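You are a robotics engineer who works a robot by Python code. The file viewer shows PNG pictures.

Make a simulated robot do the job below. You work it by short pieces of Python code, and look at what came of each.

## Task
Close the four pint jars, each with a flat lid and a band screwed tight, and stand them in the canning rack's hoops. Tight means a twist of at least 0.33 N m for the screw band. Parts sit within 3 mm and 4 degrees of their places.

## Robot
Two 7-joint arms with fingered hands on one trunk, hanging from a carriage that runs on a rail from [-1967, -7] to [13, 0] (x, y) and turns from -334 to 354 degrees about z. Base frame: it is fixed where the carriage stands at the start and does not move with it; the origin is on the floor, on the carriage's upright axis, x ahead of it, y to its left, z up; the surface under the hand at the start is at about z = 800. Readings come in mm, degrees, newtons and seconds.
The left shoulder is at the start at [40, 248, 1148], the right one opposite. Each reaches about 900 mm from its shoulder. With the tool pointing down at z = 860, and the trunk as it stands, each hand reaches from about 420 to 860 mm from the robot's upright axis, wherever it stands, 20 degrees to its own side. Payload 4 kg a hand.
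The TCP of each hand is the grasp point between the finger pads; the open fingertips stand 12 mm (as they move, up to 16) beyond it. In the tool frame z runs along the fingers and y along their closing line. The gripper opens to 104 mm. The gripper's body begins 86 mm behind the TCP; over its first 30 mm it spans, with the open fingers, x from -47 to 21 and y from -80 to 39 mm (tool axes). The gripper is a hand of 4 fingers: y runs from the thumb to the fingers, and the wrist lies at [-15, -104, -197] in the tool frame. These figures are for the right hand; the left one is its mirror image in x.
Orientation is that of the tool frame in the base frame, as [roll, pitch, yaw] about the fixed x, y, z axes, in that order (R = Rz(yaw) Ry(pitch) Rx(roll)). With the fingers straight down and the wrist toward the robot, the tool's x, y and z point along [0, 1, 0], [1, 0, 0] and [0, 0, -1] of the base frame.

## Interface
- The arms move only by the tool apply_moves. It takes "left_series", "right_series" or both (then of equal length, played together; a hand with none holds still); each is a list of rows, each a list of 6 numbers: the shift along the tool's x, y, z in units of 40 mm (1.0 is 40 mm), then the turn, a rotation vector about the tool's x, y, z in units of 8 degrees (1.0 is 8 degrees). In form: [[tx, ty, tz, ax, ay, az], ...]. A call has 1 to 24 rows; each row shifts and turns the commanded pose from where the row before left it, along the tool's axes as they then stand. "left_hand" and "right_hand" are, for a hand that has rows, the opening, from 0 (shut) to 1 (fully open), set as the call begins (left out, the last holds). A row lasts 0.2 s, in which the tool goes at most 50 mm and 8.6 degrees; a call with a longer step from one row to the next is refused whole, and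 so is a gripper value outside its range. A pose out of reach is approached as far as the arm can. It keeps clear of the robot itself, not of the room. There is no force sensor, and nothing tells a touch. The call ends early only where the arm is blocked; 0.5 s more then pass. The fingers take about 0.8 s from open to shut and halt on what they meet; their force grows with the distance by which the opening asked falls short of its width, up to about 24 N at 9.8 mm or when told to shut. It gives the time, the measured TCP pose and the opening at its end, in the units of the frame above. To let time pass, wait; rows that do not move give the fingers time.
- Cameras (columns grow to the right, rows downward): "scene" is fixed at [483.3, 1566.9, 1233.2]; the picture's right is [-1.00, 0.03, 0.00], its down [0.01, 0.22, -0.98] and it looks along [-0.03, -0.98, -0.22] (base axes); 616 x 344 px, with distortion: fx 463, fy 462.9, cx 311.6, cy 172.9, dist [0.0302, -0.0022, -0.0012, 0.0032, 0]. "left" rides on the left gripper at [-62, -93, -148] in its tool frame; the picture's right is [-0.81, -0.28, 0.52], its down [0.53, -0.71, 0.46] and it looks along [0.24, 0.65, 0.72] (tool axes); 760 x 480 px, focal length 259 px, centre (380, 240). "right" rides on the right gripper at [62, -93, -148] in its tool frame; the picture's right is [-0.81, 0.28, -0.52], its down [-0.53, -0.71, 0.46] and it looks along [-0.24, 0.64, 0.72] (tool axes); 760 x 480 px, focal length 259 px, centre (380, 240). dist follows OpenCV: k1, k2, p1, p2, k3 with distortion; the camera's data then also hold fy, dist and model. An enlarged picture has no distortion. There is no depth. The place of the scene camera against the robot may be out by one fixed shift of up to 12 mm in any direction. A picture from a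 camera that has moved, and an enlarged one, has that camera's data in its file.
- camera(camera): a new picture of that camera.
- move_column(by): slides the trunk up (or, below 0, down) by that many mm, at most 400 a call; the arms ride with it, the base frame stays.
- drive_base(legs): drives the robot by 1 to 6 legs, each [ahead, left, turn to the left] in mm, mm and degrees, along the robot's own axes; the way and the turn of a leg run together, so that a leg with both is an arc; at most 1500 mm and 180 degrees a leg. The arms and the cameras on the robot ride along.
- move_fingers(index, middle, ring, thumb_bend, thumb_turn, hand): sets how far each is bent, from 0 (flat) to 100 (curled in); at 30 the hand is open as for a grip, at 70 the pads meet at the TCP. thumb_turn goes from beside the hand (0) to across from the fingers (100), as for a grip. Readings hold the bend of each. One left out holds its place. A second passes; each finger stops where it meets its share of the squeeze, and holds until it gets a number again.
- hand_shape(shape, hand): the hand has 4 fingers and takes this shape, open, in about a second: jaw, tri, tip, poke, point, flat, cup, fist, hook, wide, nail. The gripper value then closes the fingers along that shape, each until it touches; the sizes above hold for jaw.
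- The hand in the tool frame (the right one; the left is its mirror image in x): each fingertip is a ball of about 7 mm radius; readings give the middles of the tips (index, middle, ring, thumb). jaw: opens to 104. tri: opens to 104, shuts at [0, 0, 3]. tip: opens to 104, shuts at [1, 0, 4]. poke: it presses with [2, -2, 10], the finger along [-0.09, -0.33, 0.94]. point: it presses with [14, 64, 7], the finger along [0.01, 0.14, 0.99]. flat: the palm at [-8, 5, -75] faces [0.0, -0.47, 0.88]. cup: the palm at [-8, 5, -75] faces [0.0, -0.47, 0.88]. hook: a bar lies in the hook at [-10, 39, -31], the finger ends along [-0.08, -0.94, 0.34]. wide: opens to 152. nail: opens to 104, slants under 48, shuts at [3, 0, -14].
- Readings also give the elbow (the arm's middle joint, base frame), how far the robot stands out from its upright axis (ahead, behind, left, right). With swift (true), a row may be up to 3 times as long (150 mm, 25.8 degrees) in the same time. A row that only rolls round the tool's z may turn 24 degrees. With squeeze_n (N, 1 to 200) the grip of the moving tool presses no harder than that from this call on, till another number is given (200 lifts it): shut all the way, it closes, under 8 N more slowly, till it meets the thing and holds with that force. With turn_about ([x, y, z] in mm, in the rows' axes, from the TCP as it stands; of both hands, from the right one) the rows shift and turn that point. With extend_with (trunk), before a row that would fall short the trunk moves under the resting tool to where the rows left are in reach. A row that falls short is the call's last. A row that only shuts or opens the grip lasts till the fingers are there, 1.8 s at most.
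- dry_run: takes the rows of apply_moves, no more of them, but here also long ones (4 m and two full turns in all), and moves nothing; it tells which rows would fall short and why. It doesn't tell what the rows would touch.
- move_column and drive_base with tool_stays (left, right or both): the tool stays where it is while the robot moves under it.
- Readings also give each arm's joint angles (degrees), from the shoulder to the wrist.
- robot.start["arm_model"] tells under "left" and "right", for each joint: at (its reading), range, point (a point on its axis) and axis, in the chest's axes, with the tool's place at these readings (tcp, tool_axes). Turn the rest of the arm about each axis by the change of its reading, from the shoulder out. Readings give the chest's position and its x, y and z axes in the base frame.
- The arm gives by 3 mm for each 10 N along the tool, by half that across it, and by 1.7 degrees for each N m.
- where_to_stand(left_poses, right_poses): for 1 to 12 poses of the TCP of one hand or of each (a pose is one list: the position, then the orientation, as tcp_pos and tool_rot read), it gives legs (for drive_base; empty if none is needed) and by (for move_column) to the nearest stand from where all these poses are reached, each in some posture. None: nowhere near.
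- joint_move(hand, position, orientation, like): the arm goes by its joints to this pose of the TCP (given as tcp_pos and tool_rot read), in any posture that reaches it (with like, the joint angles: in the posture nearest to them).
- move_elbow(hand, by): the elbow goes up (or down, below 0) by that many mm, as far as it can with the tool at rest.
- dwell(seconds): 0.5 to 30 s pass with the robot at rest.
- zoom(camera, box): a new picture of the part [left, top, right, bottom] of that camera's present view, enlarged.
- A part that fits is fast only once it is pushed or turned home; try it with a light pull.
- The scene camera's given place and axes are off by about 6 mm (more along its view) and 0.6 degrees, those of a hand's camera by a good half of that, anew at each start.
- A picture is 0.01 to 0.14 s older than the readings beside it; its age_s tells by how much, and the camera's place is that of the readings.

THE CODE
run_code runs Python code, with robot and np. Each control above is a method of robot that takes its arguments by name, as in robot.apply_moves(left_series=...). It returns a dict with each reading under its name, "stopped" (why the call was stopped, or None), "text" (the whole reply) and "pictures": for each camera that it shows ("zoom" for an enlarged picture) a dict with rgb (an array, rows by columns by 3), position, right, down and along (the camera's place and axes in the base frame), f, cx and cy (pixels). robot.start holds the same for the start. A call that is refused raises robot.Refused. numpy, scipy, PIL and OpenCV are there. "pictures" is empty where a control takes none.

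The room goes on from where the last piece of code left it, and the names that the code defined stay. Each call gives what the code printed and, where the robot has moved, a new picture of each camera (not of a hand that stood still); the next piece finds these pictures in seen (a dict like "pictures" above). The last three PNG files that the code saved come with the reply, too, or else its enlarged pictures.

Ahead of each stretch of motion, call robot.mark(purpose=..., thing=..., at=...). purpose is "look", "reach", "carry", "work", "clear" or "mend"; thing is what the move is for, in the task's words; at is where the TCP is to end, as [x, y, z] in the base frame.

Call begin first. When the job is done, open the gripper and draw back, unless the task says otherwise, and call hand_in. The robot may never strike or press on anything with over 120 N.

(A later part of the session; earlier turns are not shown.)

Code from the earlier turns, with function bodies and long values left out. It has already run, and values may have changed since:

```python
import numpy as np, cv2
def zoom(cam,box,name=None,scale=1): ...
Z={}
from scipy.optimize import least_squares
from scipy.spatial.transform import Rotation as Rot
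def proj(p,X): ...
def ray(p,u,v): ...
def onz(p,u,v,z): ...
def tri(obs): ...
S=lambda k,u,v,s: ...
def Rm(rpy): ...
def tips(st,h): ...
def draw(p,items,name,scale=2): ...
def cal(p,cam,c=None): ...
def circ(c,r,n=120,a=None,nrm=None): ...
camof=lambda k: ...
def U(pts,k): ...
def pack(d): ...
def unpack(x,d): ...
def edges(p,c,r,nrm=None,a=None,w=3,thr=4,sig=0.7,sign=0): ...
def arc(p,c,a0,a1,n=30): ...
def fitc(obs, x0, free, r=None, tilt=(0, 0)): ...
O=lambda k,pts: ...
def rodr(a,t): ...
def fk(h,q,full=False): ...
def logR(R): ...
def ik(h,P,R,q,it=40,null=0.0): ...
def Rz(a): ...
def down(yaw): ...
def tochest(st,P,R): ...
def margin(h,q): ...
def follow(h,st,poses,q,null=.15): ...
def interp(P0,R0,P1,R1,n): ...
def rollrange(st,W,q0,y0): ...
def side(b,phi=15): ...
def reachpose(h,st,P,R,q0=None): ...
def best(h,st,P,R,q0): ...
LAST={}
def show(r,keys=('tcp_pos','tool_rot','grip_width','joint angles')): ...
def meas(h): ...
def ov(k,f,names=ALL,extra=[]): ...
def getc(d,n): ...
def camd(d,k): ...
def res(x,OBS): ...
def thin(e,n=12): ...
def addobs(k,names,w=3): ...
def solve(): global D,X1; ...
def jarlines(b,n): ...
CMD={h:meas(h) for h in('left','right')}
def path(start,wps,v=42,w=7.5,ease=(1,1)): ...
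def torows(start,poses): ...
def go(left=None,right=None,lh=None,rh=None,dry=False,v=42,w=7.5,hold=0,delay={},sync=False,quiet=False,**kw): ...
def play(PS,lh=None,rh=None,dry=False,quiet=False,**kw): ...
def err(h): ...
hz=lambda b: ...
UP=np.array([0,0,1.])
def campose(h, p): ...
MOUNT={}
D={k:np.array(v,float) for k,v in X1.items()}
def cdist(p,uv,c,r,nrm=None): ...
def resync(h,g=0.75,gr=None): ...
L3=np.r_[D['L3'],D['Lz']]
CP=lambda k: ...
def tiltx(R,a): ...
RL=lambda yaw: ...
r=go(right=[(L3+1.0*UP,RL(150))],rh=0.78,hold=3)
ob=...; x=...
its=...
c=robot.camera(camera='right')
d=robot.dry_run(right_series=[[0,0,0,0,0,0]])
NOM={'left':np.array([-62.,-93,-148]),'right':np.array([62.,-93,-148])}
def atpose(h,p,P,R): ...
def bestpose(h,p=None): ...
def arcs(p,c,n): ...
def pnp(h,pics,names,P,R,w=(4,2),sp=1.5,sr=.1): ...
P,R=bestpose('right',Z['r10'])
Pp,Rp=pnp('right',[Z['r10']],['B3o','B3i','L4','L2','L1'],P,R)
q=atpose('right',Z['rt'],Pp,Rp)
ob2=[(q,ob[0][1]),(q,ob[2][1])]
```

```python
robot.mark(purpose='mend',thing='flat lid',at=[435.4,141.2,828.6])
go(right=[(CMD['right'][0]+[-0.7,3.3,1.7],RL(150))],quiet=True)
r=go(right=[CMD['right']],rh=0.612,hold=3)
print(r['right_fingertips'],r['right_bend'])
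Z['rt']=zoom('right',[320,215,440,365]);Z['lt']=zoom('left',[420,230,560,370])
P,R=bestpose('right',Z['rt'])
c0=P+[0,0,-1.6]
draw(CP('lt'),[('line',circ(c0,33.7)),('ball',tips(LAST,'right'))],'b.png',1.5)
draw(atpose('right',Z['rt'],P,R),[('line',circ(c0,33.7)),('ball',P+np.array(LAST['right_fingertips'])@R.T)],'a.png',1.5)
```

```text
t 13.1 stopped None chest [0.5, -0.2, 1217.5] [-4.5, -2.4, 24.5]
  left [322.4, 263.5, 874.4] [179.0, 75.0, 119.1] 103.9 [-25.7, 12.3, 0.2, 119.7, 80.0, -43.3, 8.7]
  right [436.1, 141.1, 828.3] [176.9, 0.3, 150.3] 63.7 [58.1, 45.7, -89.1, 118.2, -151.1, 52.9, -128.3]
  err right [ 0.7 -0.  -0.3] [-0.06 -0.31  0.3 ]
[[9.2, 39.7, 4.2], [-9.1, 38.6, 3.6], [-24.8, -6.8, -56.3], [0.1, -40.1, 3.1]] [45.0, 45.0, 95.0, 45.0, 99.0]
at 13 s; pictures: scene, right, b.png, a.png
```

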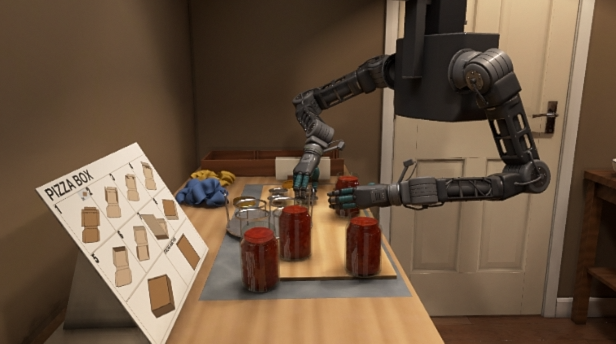

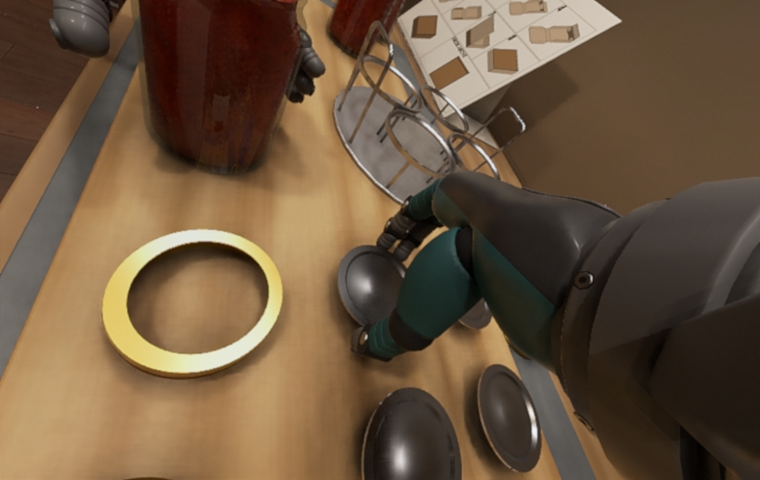

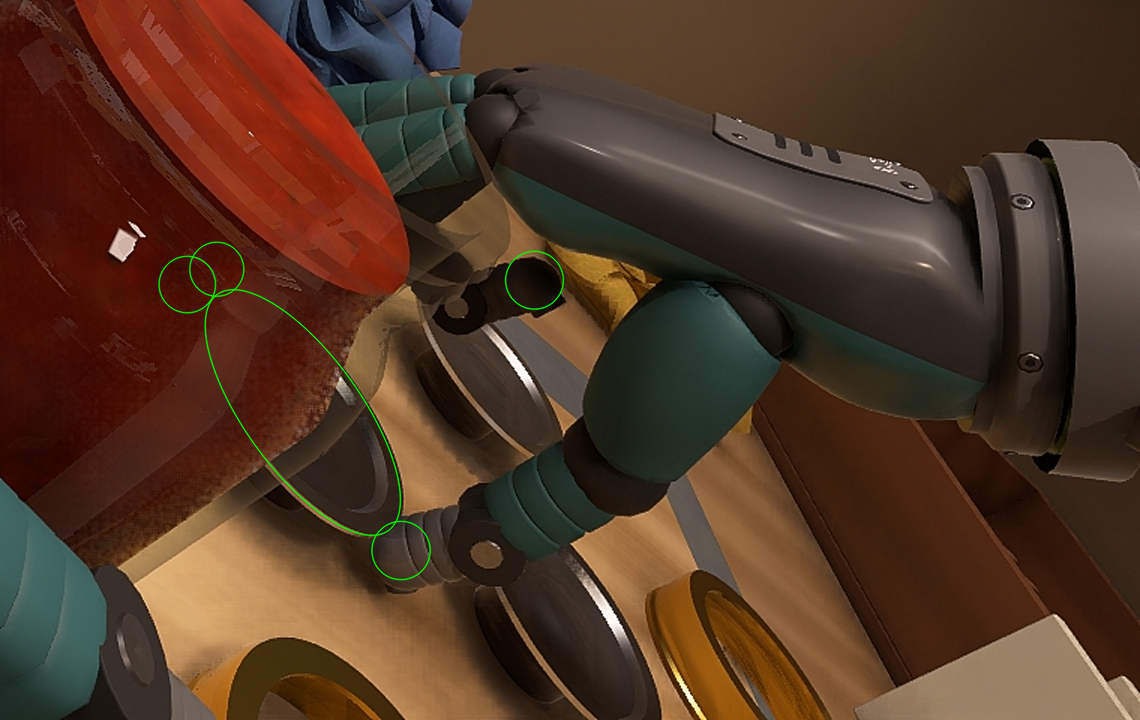

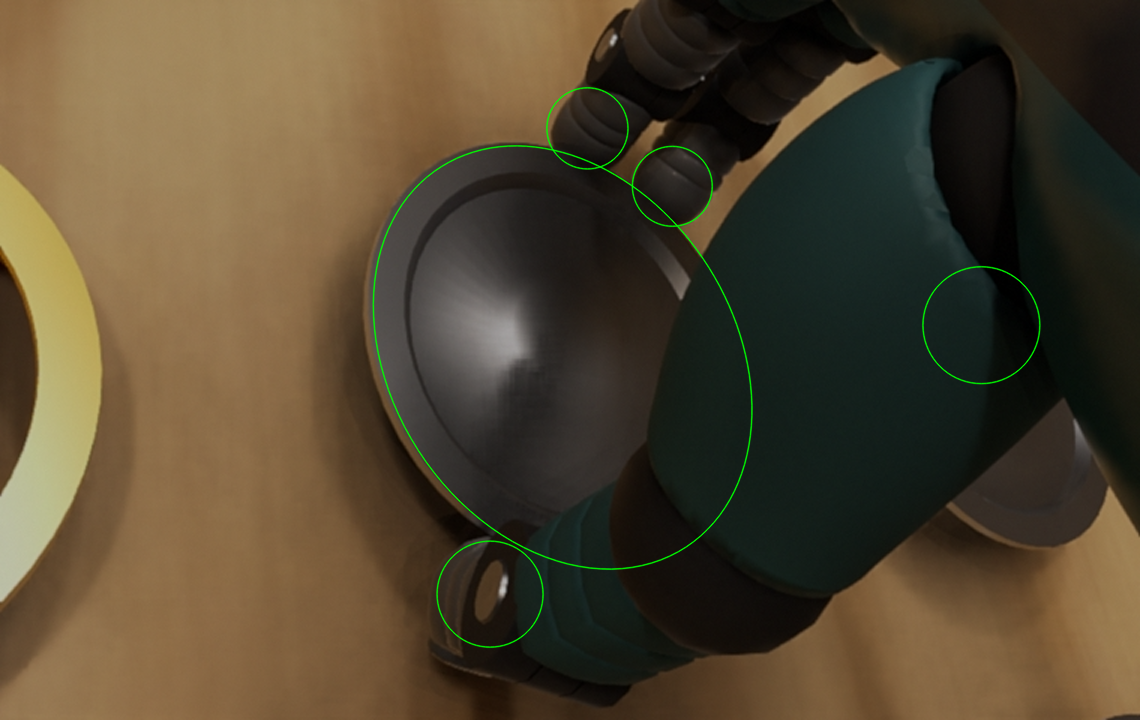

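```python
LIDCMD=CMD['right'][0].copy()
robot.mark(purpose='carry',thing='flat lid',at=list(map(float,CMD['right'][0]+14*UP)))
r=go(left=[CMD['left']],right=[(CMD['right'][0]+14*UP,RL(150))],lh=0.0,v=8,hold=1)
print(r['right_fingertips'],r['left_fingertips'],r['left_bend'])
Z['rt2']=zoom('right',[320,215,440,365]);Z['lt']=zoom('left',[330,180,540,370])
P,R=bestpose('right',Z['rt2'])
c0=P+[0,0,-1.6]
draw(CP('lt'),[('line',circ(c0,33.7)),('ball',tips(LAST,'right'))],'b.png',1.5)
draw(atpose('right',Z['rt2'],P,R),[('line',circ(c0,33.7)),('ball',P+np.array(LAST['right_fingertips'])@R.T)],'a.png',1.5)
```

```text
t 14.6 stopped None chest [0.6, -0.2, 1217.5] [-4.5, -2.3, 24.5]
  left [322.8, 263.4, 874.5] [179.0, 75.0, 119.1] 74.4 [-25.7, 12.3, 0.1, 119.6, 80.0, -43.3, 8.6]
  right [435.3, 140.8, 843.2] [176.9, 0.3, 150.3] 63.7 [59.3, 46.1, -88.4, 119.6, -149.5, 54.2, -128.6]
  err left [-0.   0.5  0.7] [ 0.09 -0.16  0.05]
  err right [-0.1 -0.3  0.6] [-0.06 -0.31  0.3 ]
[[9.2, 39.7, 4.2], [-9.1, 38.6, 3.6], [-24.8, -6.8, -56.3], [0.1, -40.1, 3.1]] [[-5.9, 41.8, 3.9], [11.4, 43.1, 3.4], [28.2, 42.4, 0.1], [0.3, -45.8, 3.1]] [43.0, 43.0, 43.0, 41.0, 99.0]
at 15 s; pictures: scene, right, left, b.png, a.png
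```

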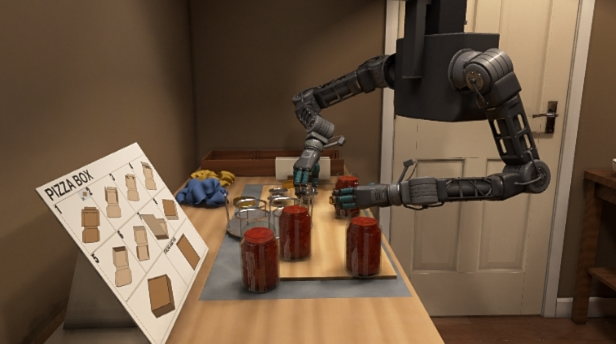

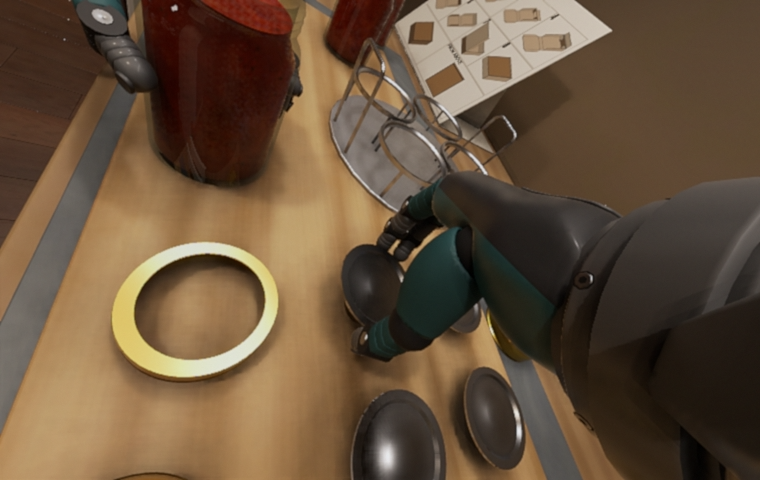

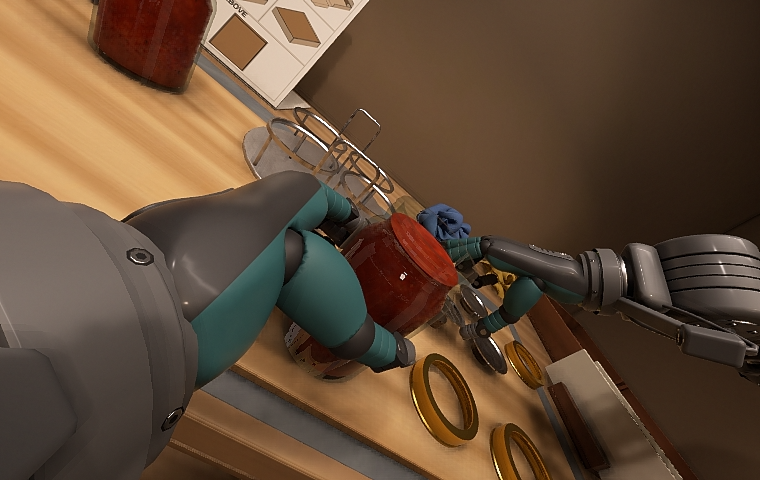

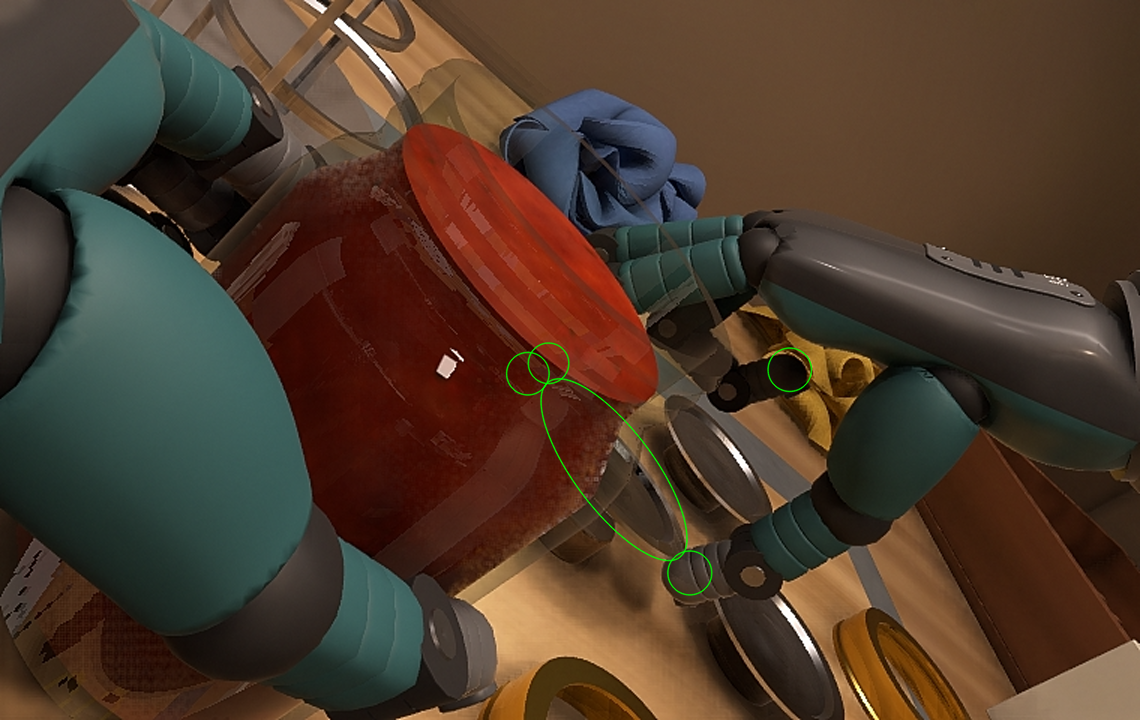

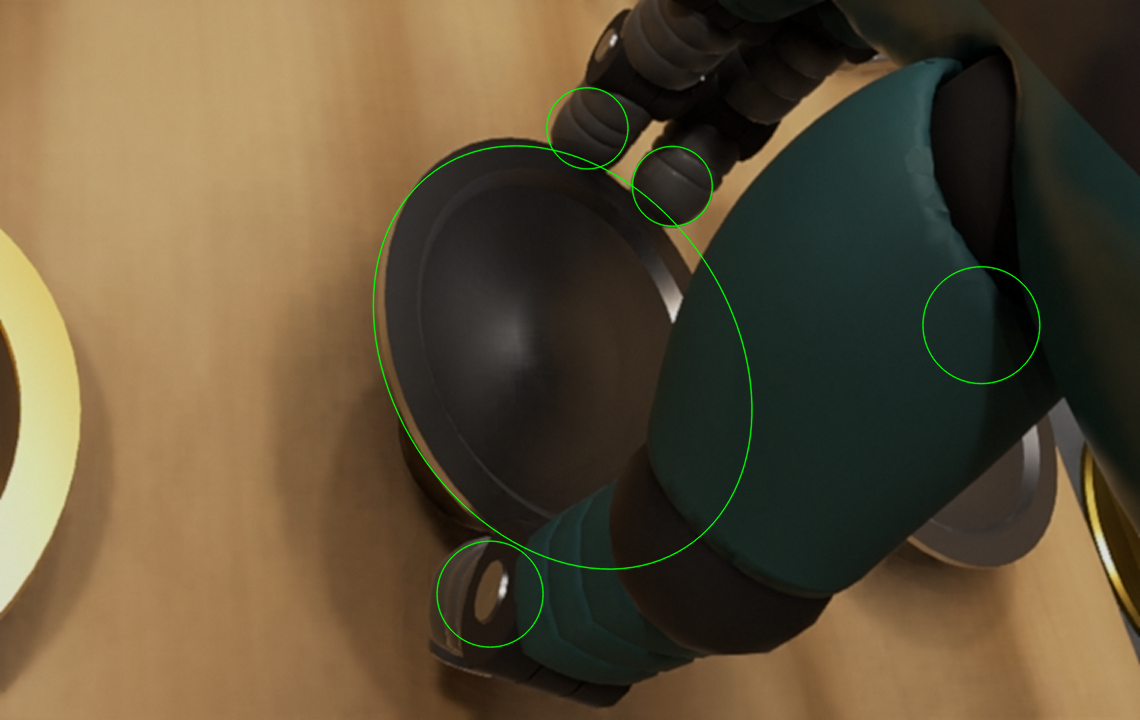

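```python
I3=np.eye(3)
def toolcam(h,p): return atpose(h,p,np.zeros(3),np.diag([1.,-1,-1]))   # frame: x=tool x, y=-tool y, z=-tool z (up)
def lidfit(p,x0,ws=(10,5,2),free=(0,1,2,4,5),name=None):
    q=toolcam('right',p);x=np.array(x0,float)
    for w in ws:
        a=arc(q,x[:3],0,150,60)
        e=edges(q,x[:3],x[3],x[4:6],a[:34],w=w,thr=3)
        e2=edges(q,x[:3]-[0,0,1.7],x[3],x[4:6],a[38:],w=w,thr=3)
        def f(v):
            y=x.copy();y[list(free)]=v
            rr=np.r_[cdist(q,e,y[:3],y[3],y[4:6]),cdist(q,e2,y[:3]-[0,0,1.7],y[3],y[4:6]) if len(e2) else []]
            return np.r_[np.sign(rr)*np.sqrt(np.log1p(rr*rr)),(y[:3]-[0,0,-1.5])/[3,1,3]]
        s=least_squares(f,x[list(free)]);x[list(free)]=s.x
    if name: draw(q,[('line',circ(x[:3],x[3],nrm=x[4:6])),('uv',e,(255,0,0)),('uv',e2,(255,0,255))],name,1.5)
    return x
x1=lidfit(Z['rt'],[1,0,-1.5,33.7,3,0],name='a.png');print('on peg',x1)
x2=lidfit(Z['rt2'],[1,0,-2,33.7,3,-8],name='b.png');print('lifted',x2)
r=robot.dwell(seconds=1.5);show(r);print(r['right_fingertips'])
Z['rt3']=zoom('right',[320,215,440,365]);x3=lidfit(Z['rt3'],x2,name='c.png');print('later',x3)
```

```text
on peg [ 0.8   0.12 -1.67 33.7   2.61 -0.67]
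lifted [ 0.48 -0.15 -1.27 33.7   5.85 -8.32]
t 16.2 stopped None chest [0.5, -0.4, 1217.5] [-4.5, -2.4, 24.5]
  left [322.1, 263.0, 874.4] [179.7, 75.1, 119.9] 71.4 [-25.7, 12.4, 0.2, 119.7, 80.0, -43.4, 9.0]
  right [435.1, 140.5, 843.0] [176.9, 0.3, 150.3] 63.7 [59.3, 46.1, -88.4, 119.6, -149.5, 54.2, -128.6]
[[9.2, 39.7, 4.2], [-9.1, 38.6, 3.6], [-24.8, -6.8, -56.3], [0.1, -40.1, 3.1]]
later [ 0.49 -0.14 -1.25 33.7   5.84 -8.31]
at 16 s; pictures: scene, a.png, b.png, c.png
```

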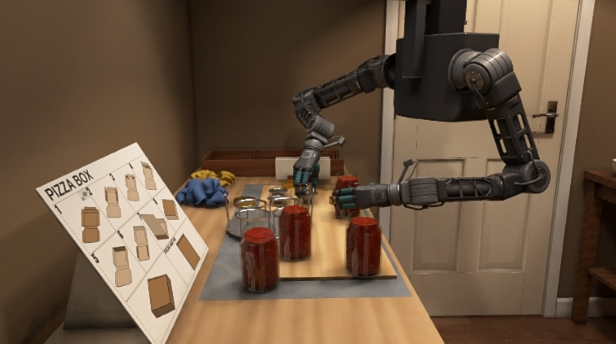

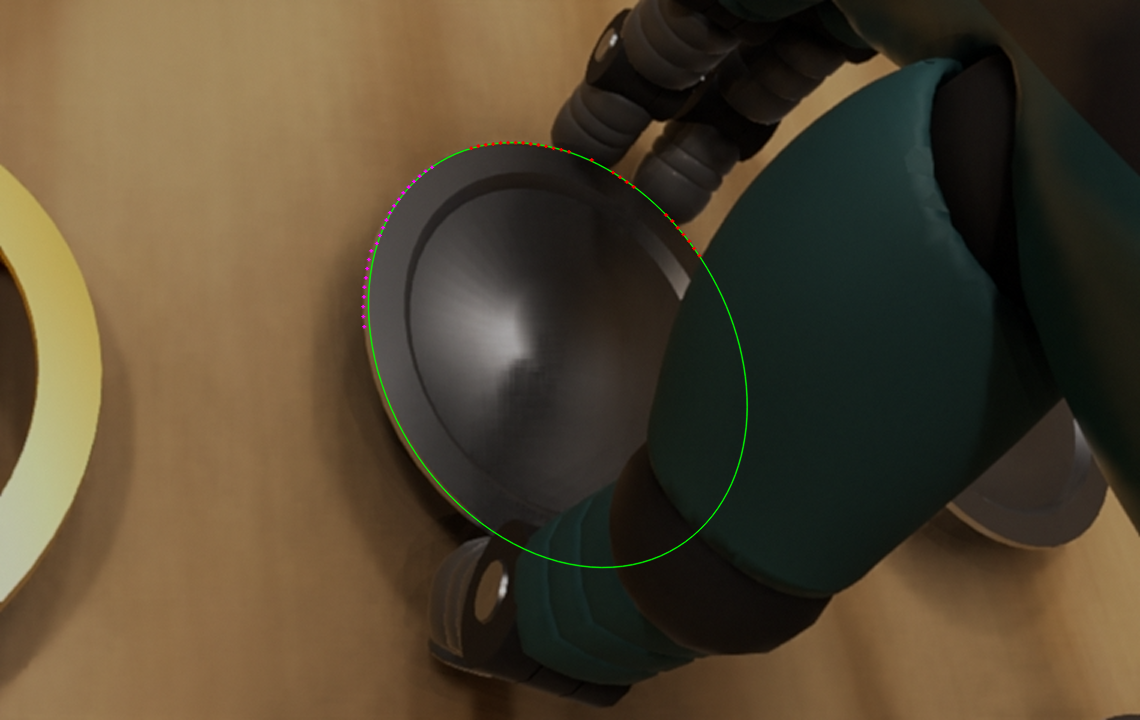

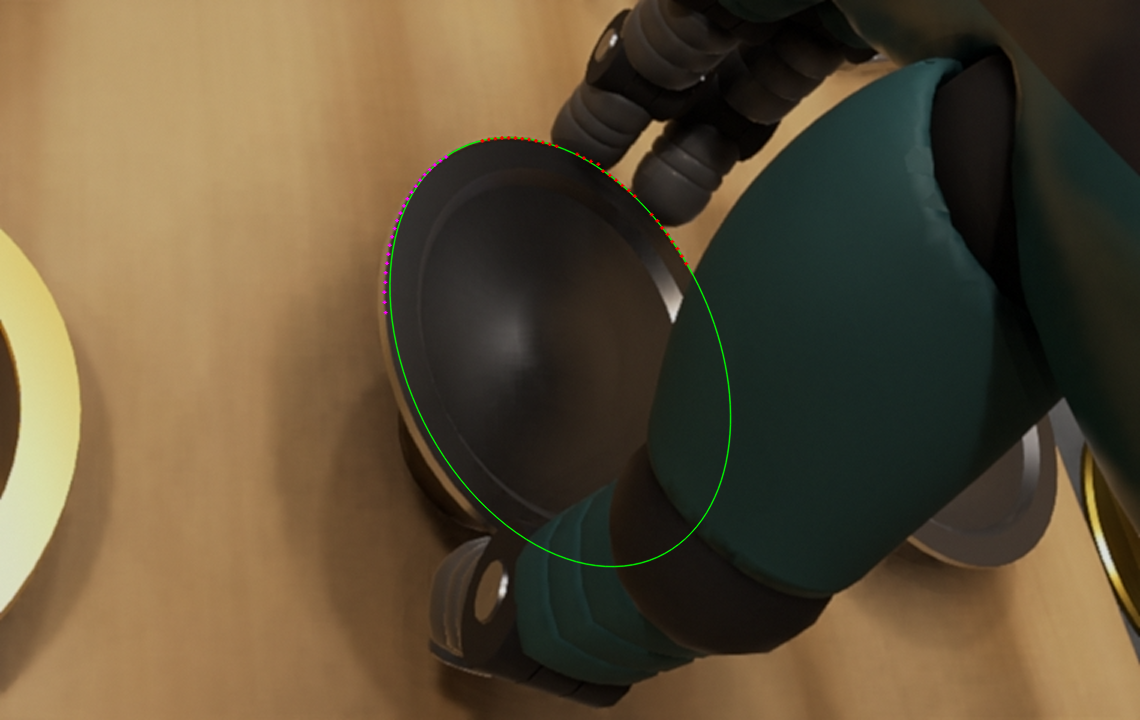

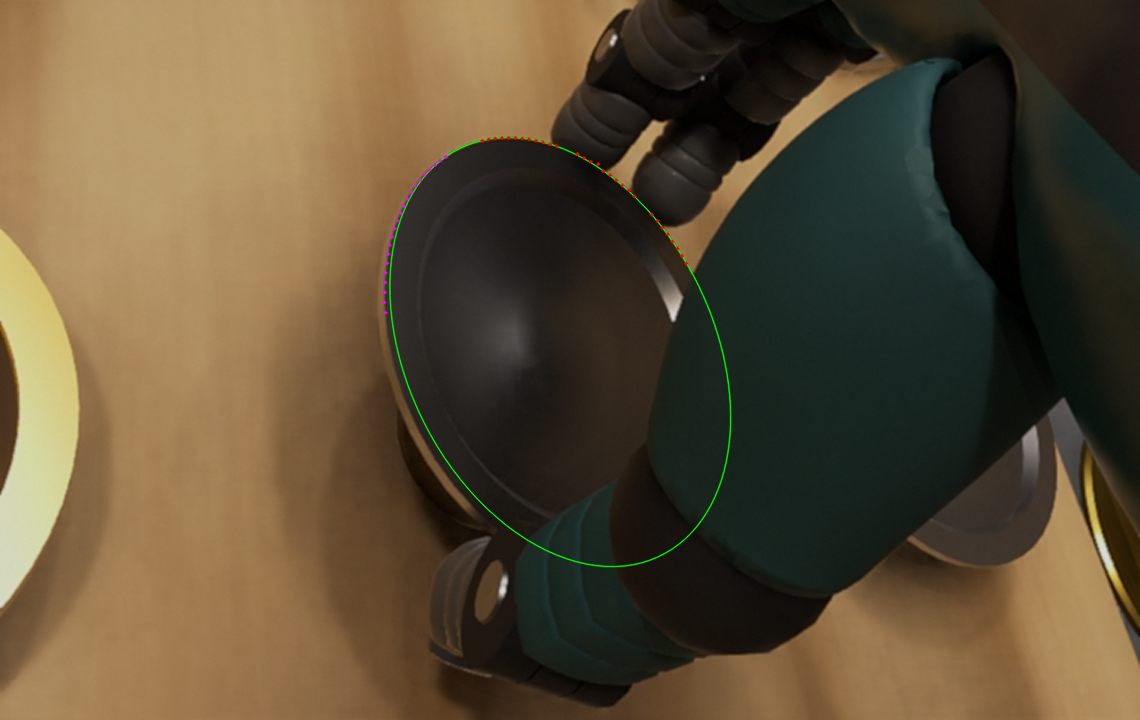

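```python
print(LAST['left_fingertips'],LAST['left_bend'])
Z['lj']=zoom('left',[270,190,500,400]);Z['sj']=zoom('scene',[305,165,395,222]);Z['rj']=zoom('right',[60,0,360,200])
jd=jarlines(np.r_[D['JD'],D['Jz'][0]-110],UP+[1e-6,0,0])
draw(CP('lj'),jd+[('ball',tips(LAST,'left'))],'a.png',1.5);draw(CP('sj'),jd,'b.png',2);draw(CP('rj'),jd+[('ball',tips(LAST,'left'))],'c.png',1.5)
```

```text
[[-5.9, 41.8, 3.9], [11.4, 43.1, 3.4], [28.2, 43.7, 0.0], [-0.3, -43.6, 2.6]] [43.0, 42.0, 42.0, 44.0, 99.0]
at 16 s; pictures: a.png, b.png, c.png
```

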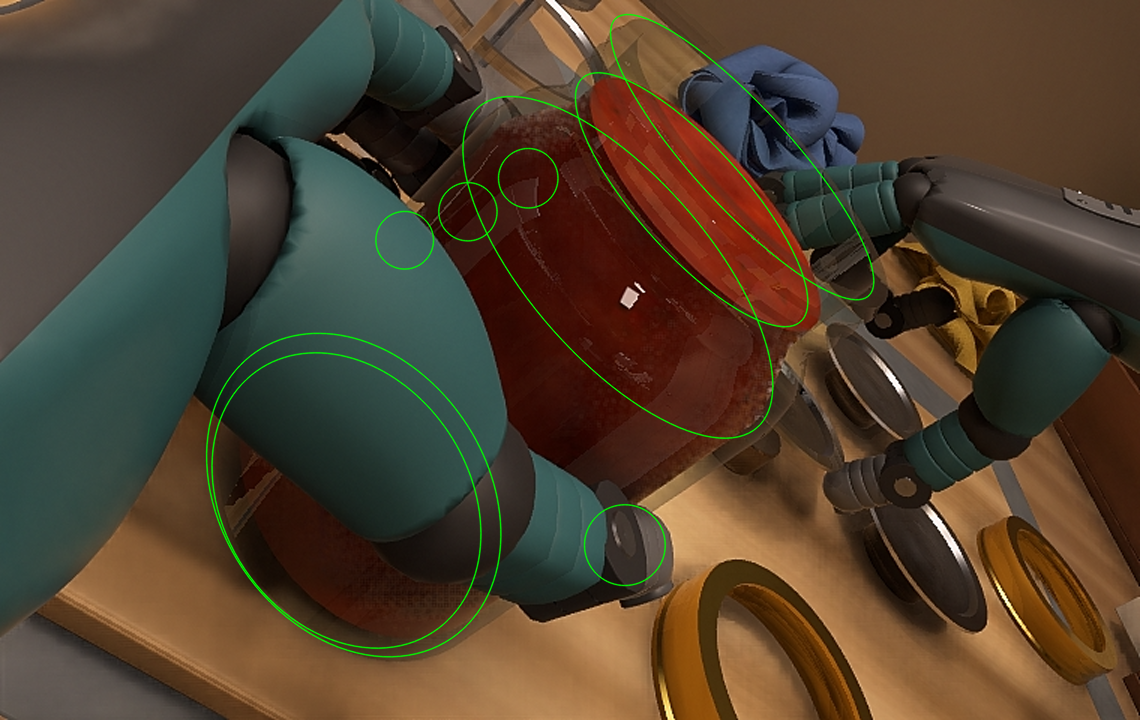

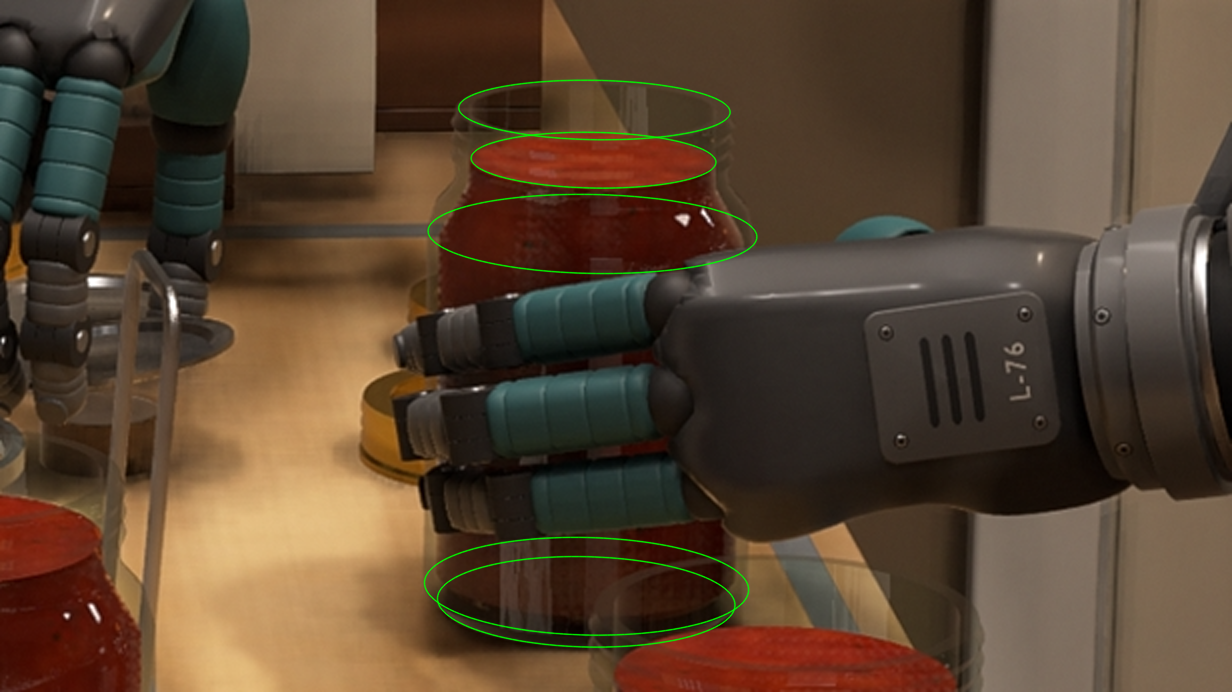

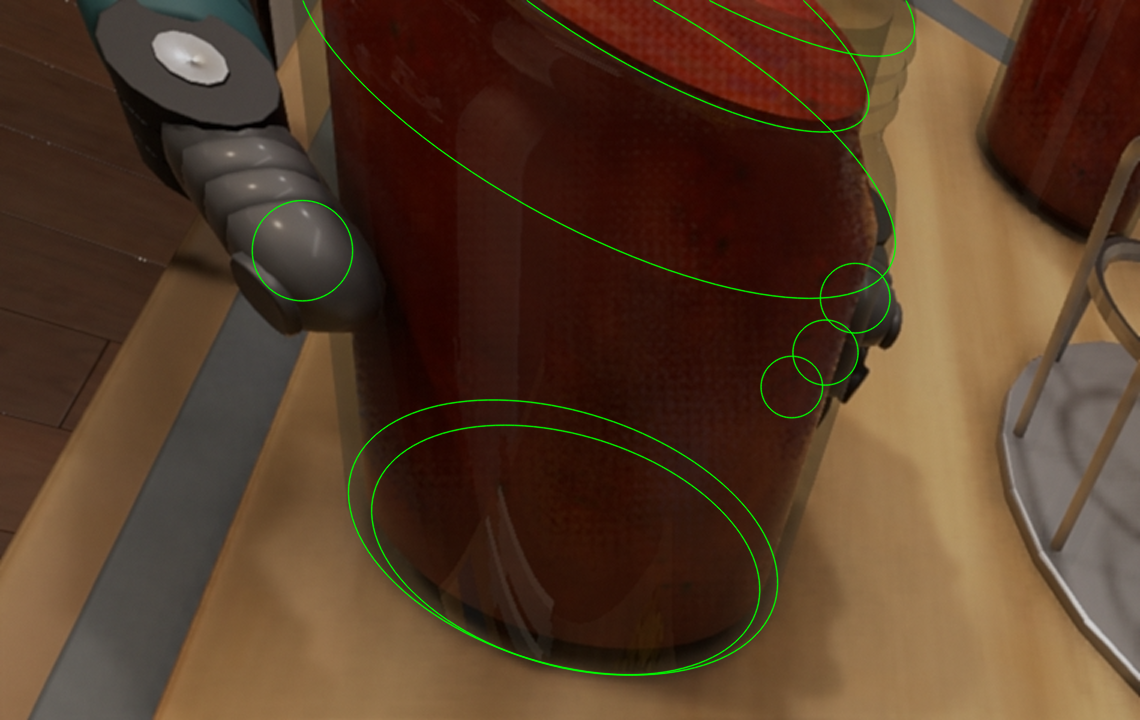

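```python
def lidfit(p,x0,ws=(8,4,2),free=(0,1,2,4,5),name=None):
    q=toolcam('right',p);x=np.array(x0,float)
    for w in ws:
        e=edges(q,x[:3],x[3],x[4:6],arc(q,x[:3],0,205,70),w=w,thr=3)
        def f(v):
            y=x.copy();y[list(free)]=v
            rr=cdist(q,e,y[:3],y[3],y[4:6])
            return np.r_[np.sign(rr)*np.sqrt(np.log1p(rr*rr)),(y[:3]-[0,0,-1.5])/[3,.7,3]]
        s=least_squares(f,x[list(free)]);x[list(free)]=s.x
    if name: draw(q,[('line',circ(x[:3],x[3],nrm=x[4:6])),('uv',e,(255,0,0))],name,1.5)
    return x
x1=lidfit(Z['rt'],[1,0,-1.5,33.7,3,0]);print('on peg',x1)
x3=lidfit(Z['rt3'],[.5,0,-1.5,33.7,4,-7],name='c.png');print('held',x3)
FL=np.diag([1.,-1,-1])
def intool(x): return FL@x[:3],FL@Rot.from_rotvec(np.radians([x[4],x[5],0])).apply(UP)
def levelR(yaw,nt):
    R=down(yaw);n=R@nt;ax=np.cross(n,UP);s=np.linalg.norm(ax)
    return Rot.from_rotvec(ax/s*np.arcsin(s)).as_matrix()@R if s>1e-9 else R
ct,nt=intool(x3);print(ct,nt,meas('right')[1]@nt,meas('right')[1]@intool(x1)[1])
```

```text
on peg [ 0.89 -0.14 -2.67 33.7   1.37 -0.09]
held [ 0.66  0.04 -1.99 33.7   4.22 -8.3 ]
[ 0.66 -0.04  1.99] [-0.14  0.07 -0.99] [ 0.13 -0.05  0.99] [-0.02 -0.02  1.  ]
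at 16 s; pictures: c.png
```

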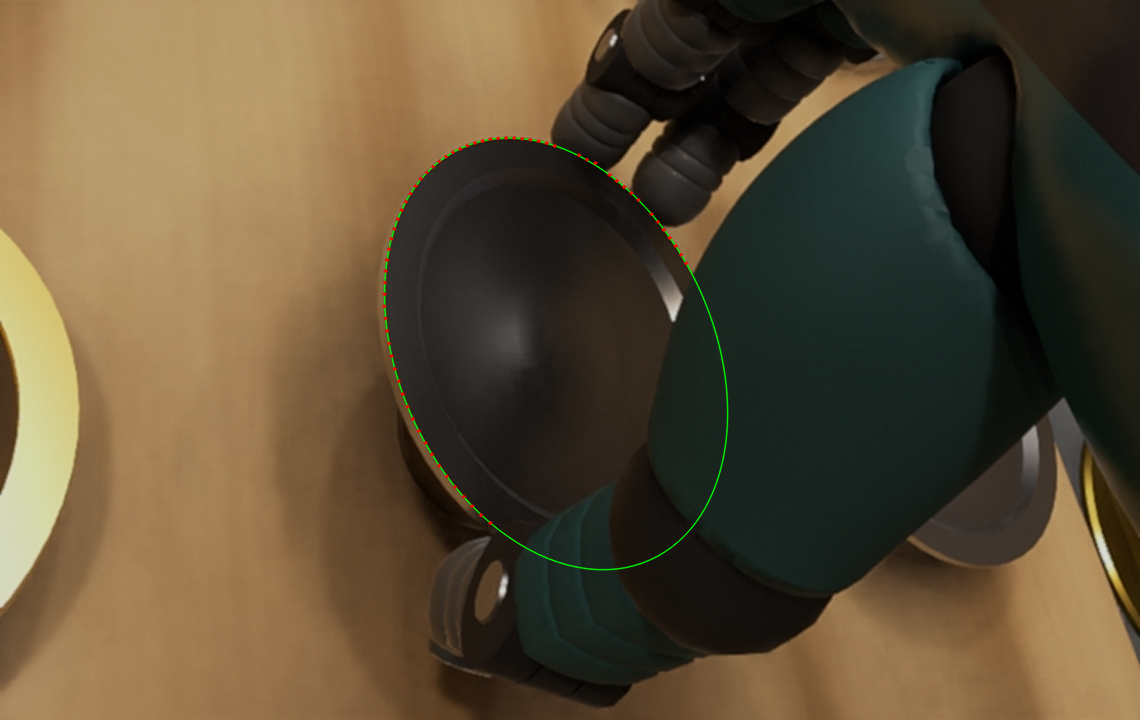

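```python
x3[4]=4.6;ct,nt=intool(x3)
RLID=levelR(150,nt);RIM=np.r_[D['JD'],930.6]
tgt=RIM+14*UP-RLID@ct
robot.mark(purpose='carry',thing='flat lid',at=list(map(float,tgt)))
wp=[(np.array([424,153,915.]),RL(150)),(np.array([362,221,962.]),RLID),(tgt+[0,0,10],RLID,22),(tgt,RLID,10)]
go(right=wp,dry=True,v=32)
r=go(right=wp,v=32)
def views(tag=''):
    Z['lv']=zoom('left',[365,185,505,315]);Z['sv']=zoom('scene',[322,160,372,190]);Z['rv']=zoom('right',[315,215,445,375])
views()
P,R=bestpose('right',Z['rv']);c=P+R@ct
its=[('line',circ(c,33.7),(255,0,255)),('line',circ(RIM,32.2)),('line',circ(RIM-12.3*UP,29))]
draw(CP('lv'),its,'a.png',1.5);draw(CP('sv'),its,'b.png',2);draw(atpose('right',Z['rv'],P,R),its,'c.png',1.5)
```

```text
right 11 rows: every row is in reach
right fingertips at the last pose, as now bent (base frame): [[334.0, 303.0, 944.0], [350.0, 294.0, 947.0], [331.0, 246.0, 1004.0], [303.0, 230.0, 940.0]]
t 18.7 stopped None chest [0.5, -0.2, 1217.5] [-4.5, -2.3, 24.5]
  left [322.5, 263.0, 874.1] [179.4, 75.0, 119.5] 71.2 [-25.8, 12.4, 0.1, 119.7, 80.1, -43.3, 8.6]
  right [321.8, 264.9, 948.5] [175.4, 8.4, 149.6] 63.7 [70.7, 14.9, -88.8, 118.1, -149.3, 85.1, -116.0]
  err right [-0.7  0.3  1.8] [-0.08 -0.07 -0.07]
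at 19 s; pictures: scene, right, a.png, b.png, c.png
```

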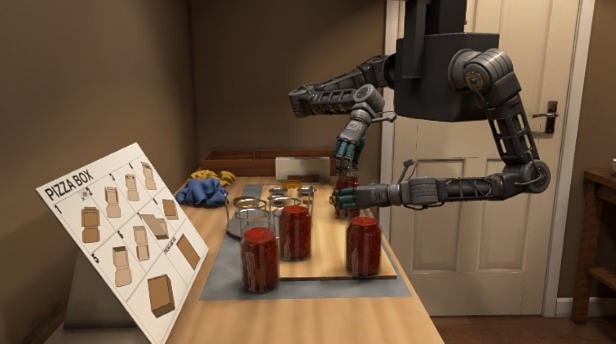

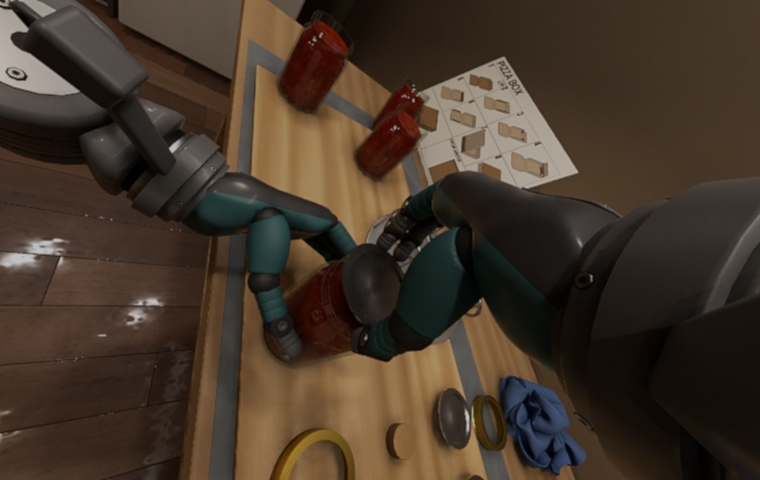

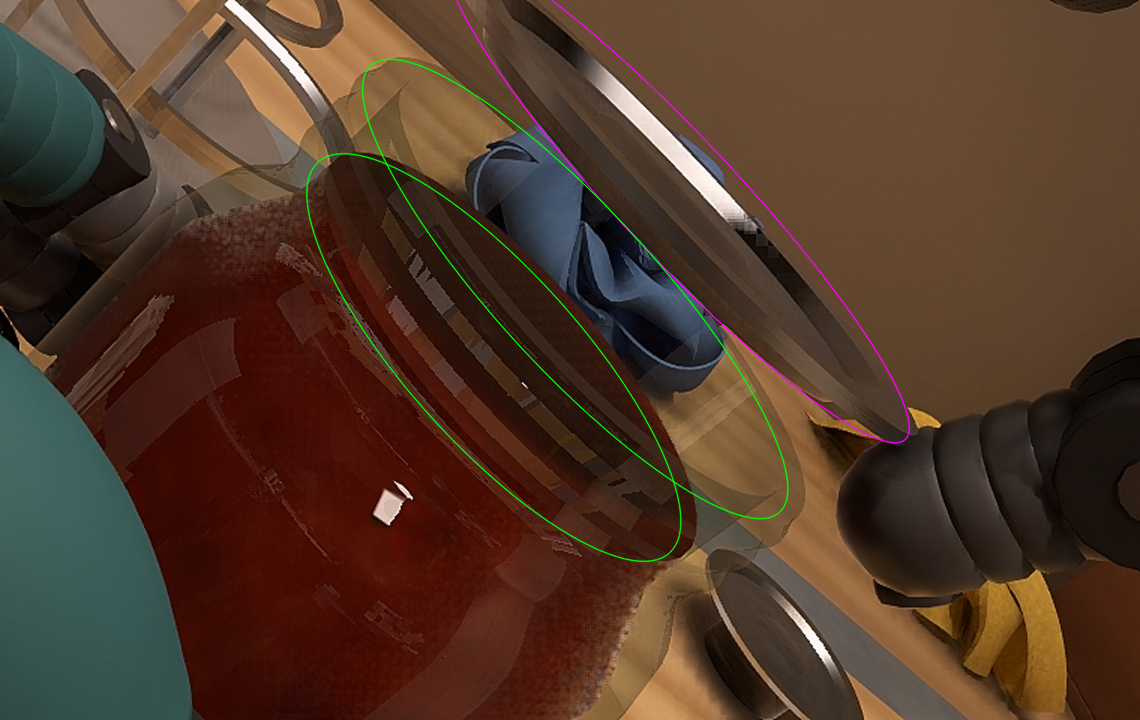

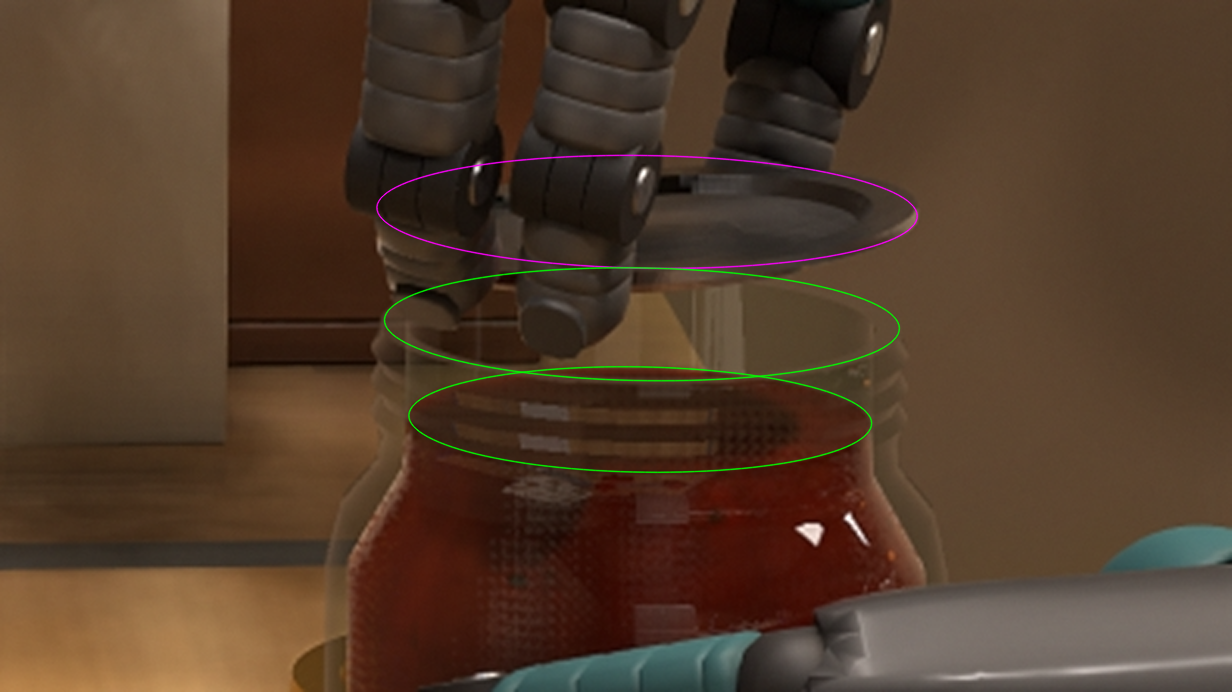

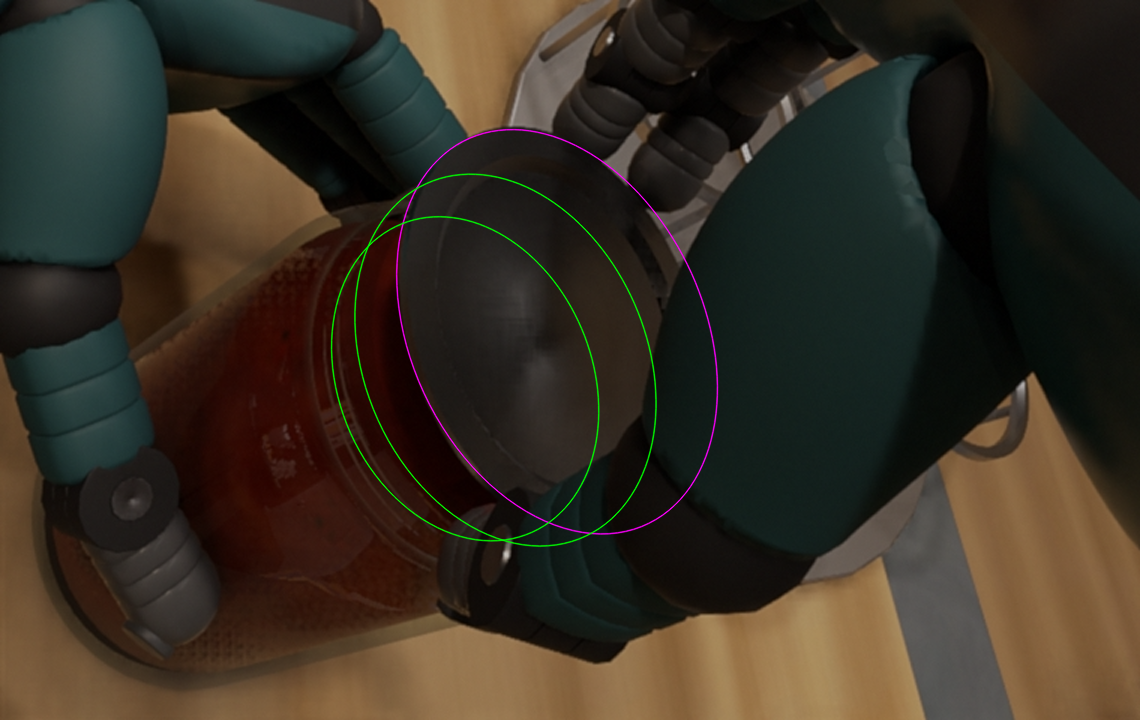

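```python
def enh(p,lo=None,hi=None,g=0.7):
    q=dict(p);im=p['rgb'].astype(float);lo=np.percentile(im,1) if lo is None else lo;hi=np.percentile(im,97) if hi is None else hi
    q['rgb']=(np.clip((im-lo)/(hi-lo),0,1)**g*255).astype(np.uint8);return q
Z['lv']=zoom('left',[370,170,510,305])
draw(enh(Z['lv']),[],'a.png',1.5);draw(enh(Z['sv']),[],'b.png',2)
Z['rt4']=zoom('right',[320,215,440,365]);x4=lidfit(enh(Z['rt4']),x3,ws=(3,2),name='c.png');print(x4)
```

```text
[  0.91  -0.    -3.15  33.7    3.3  -12.09]
at 19 s; pictures: a.png, b.png, c.png
```

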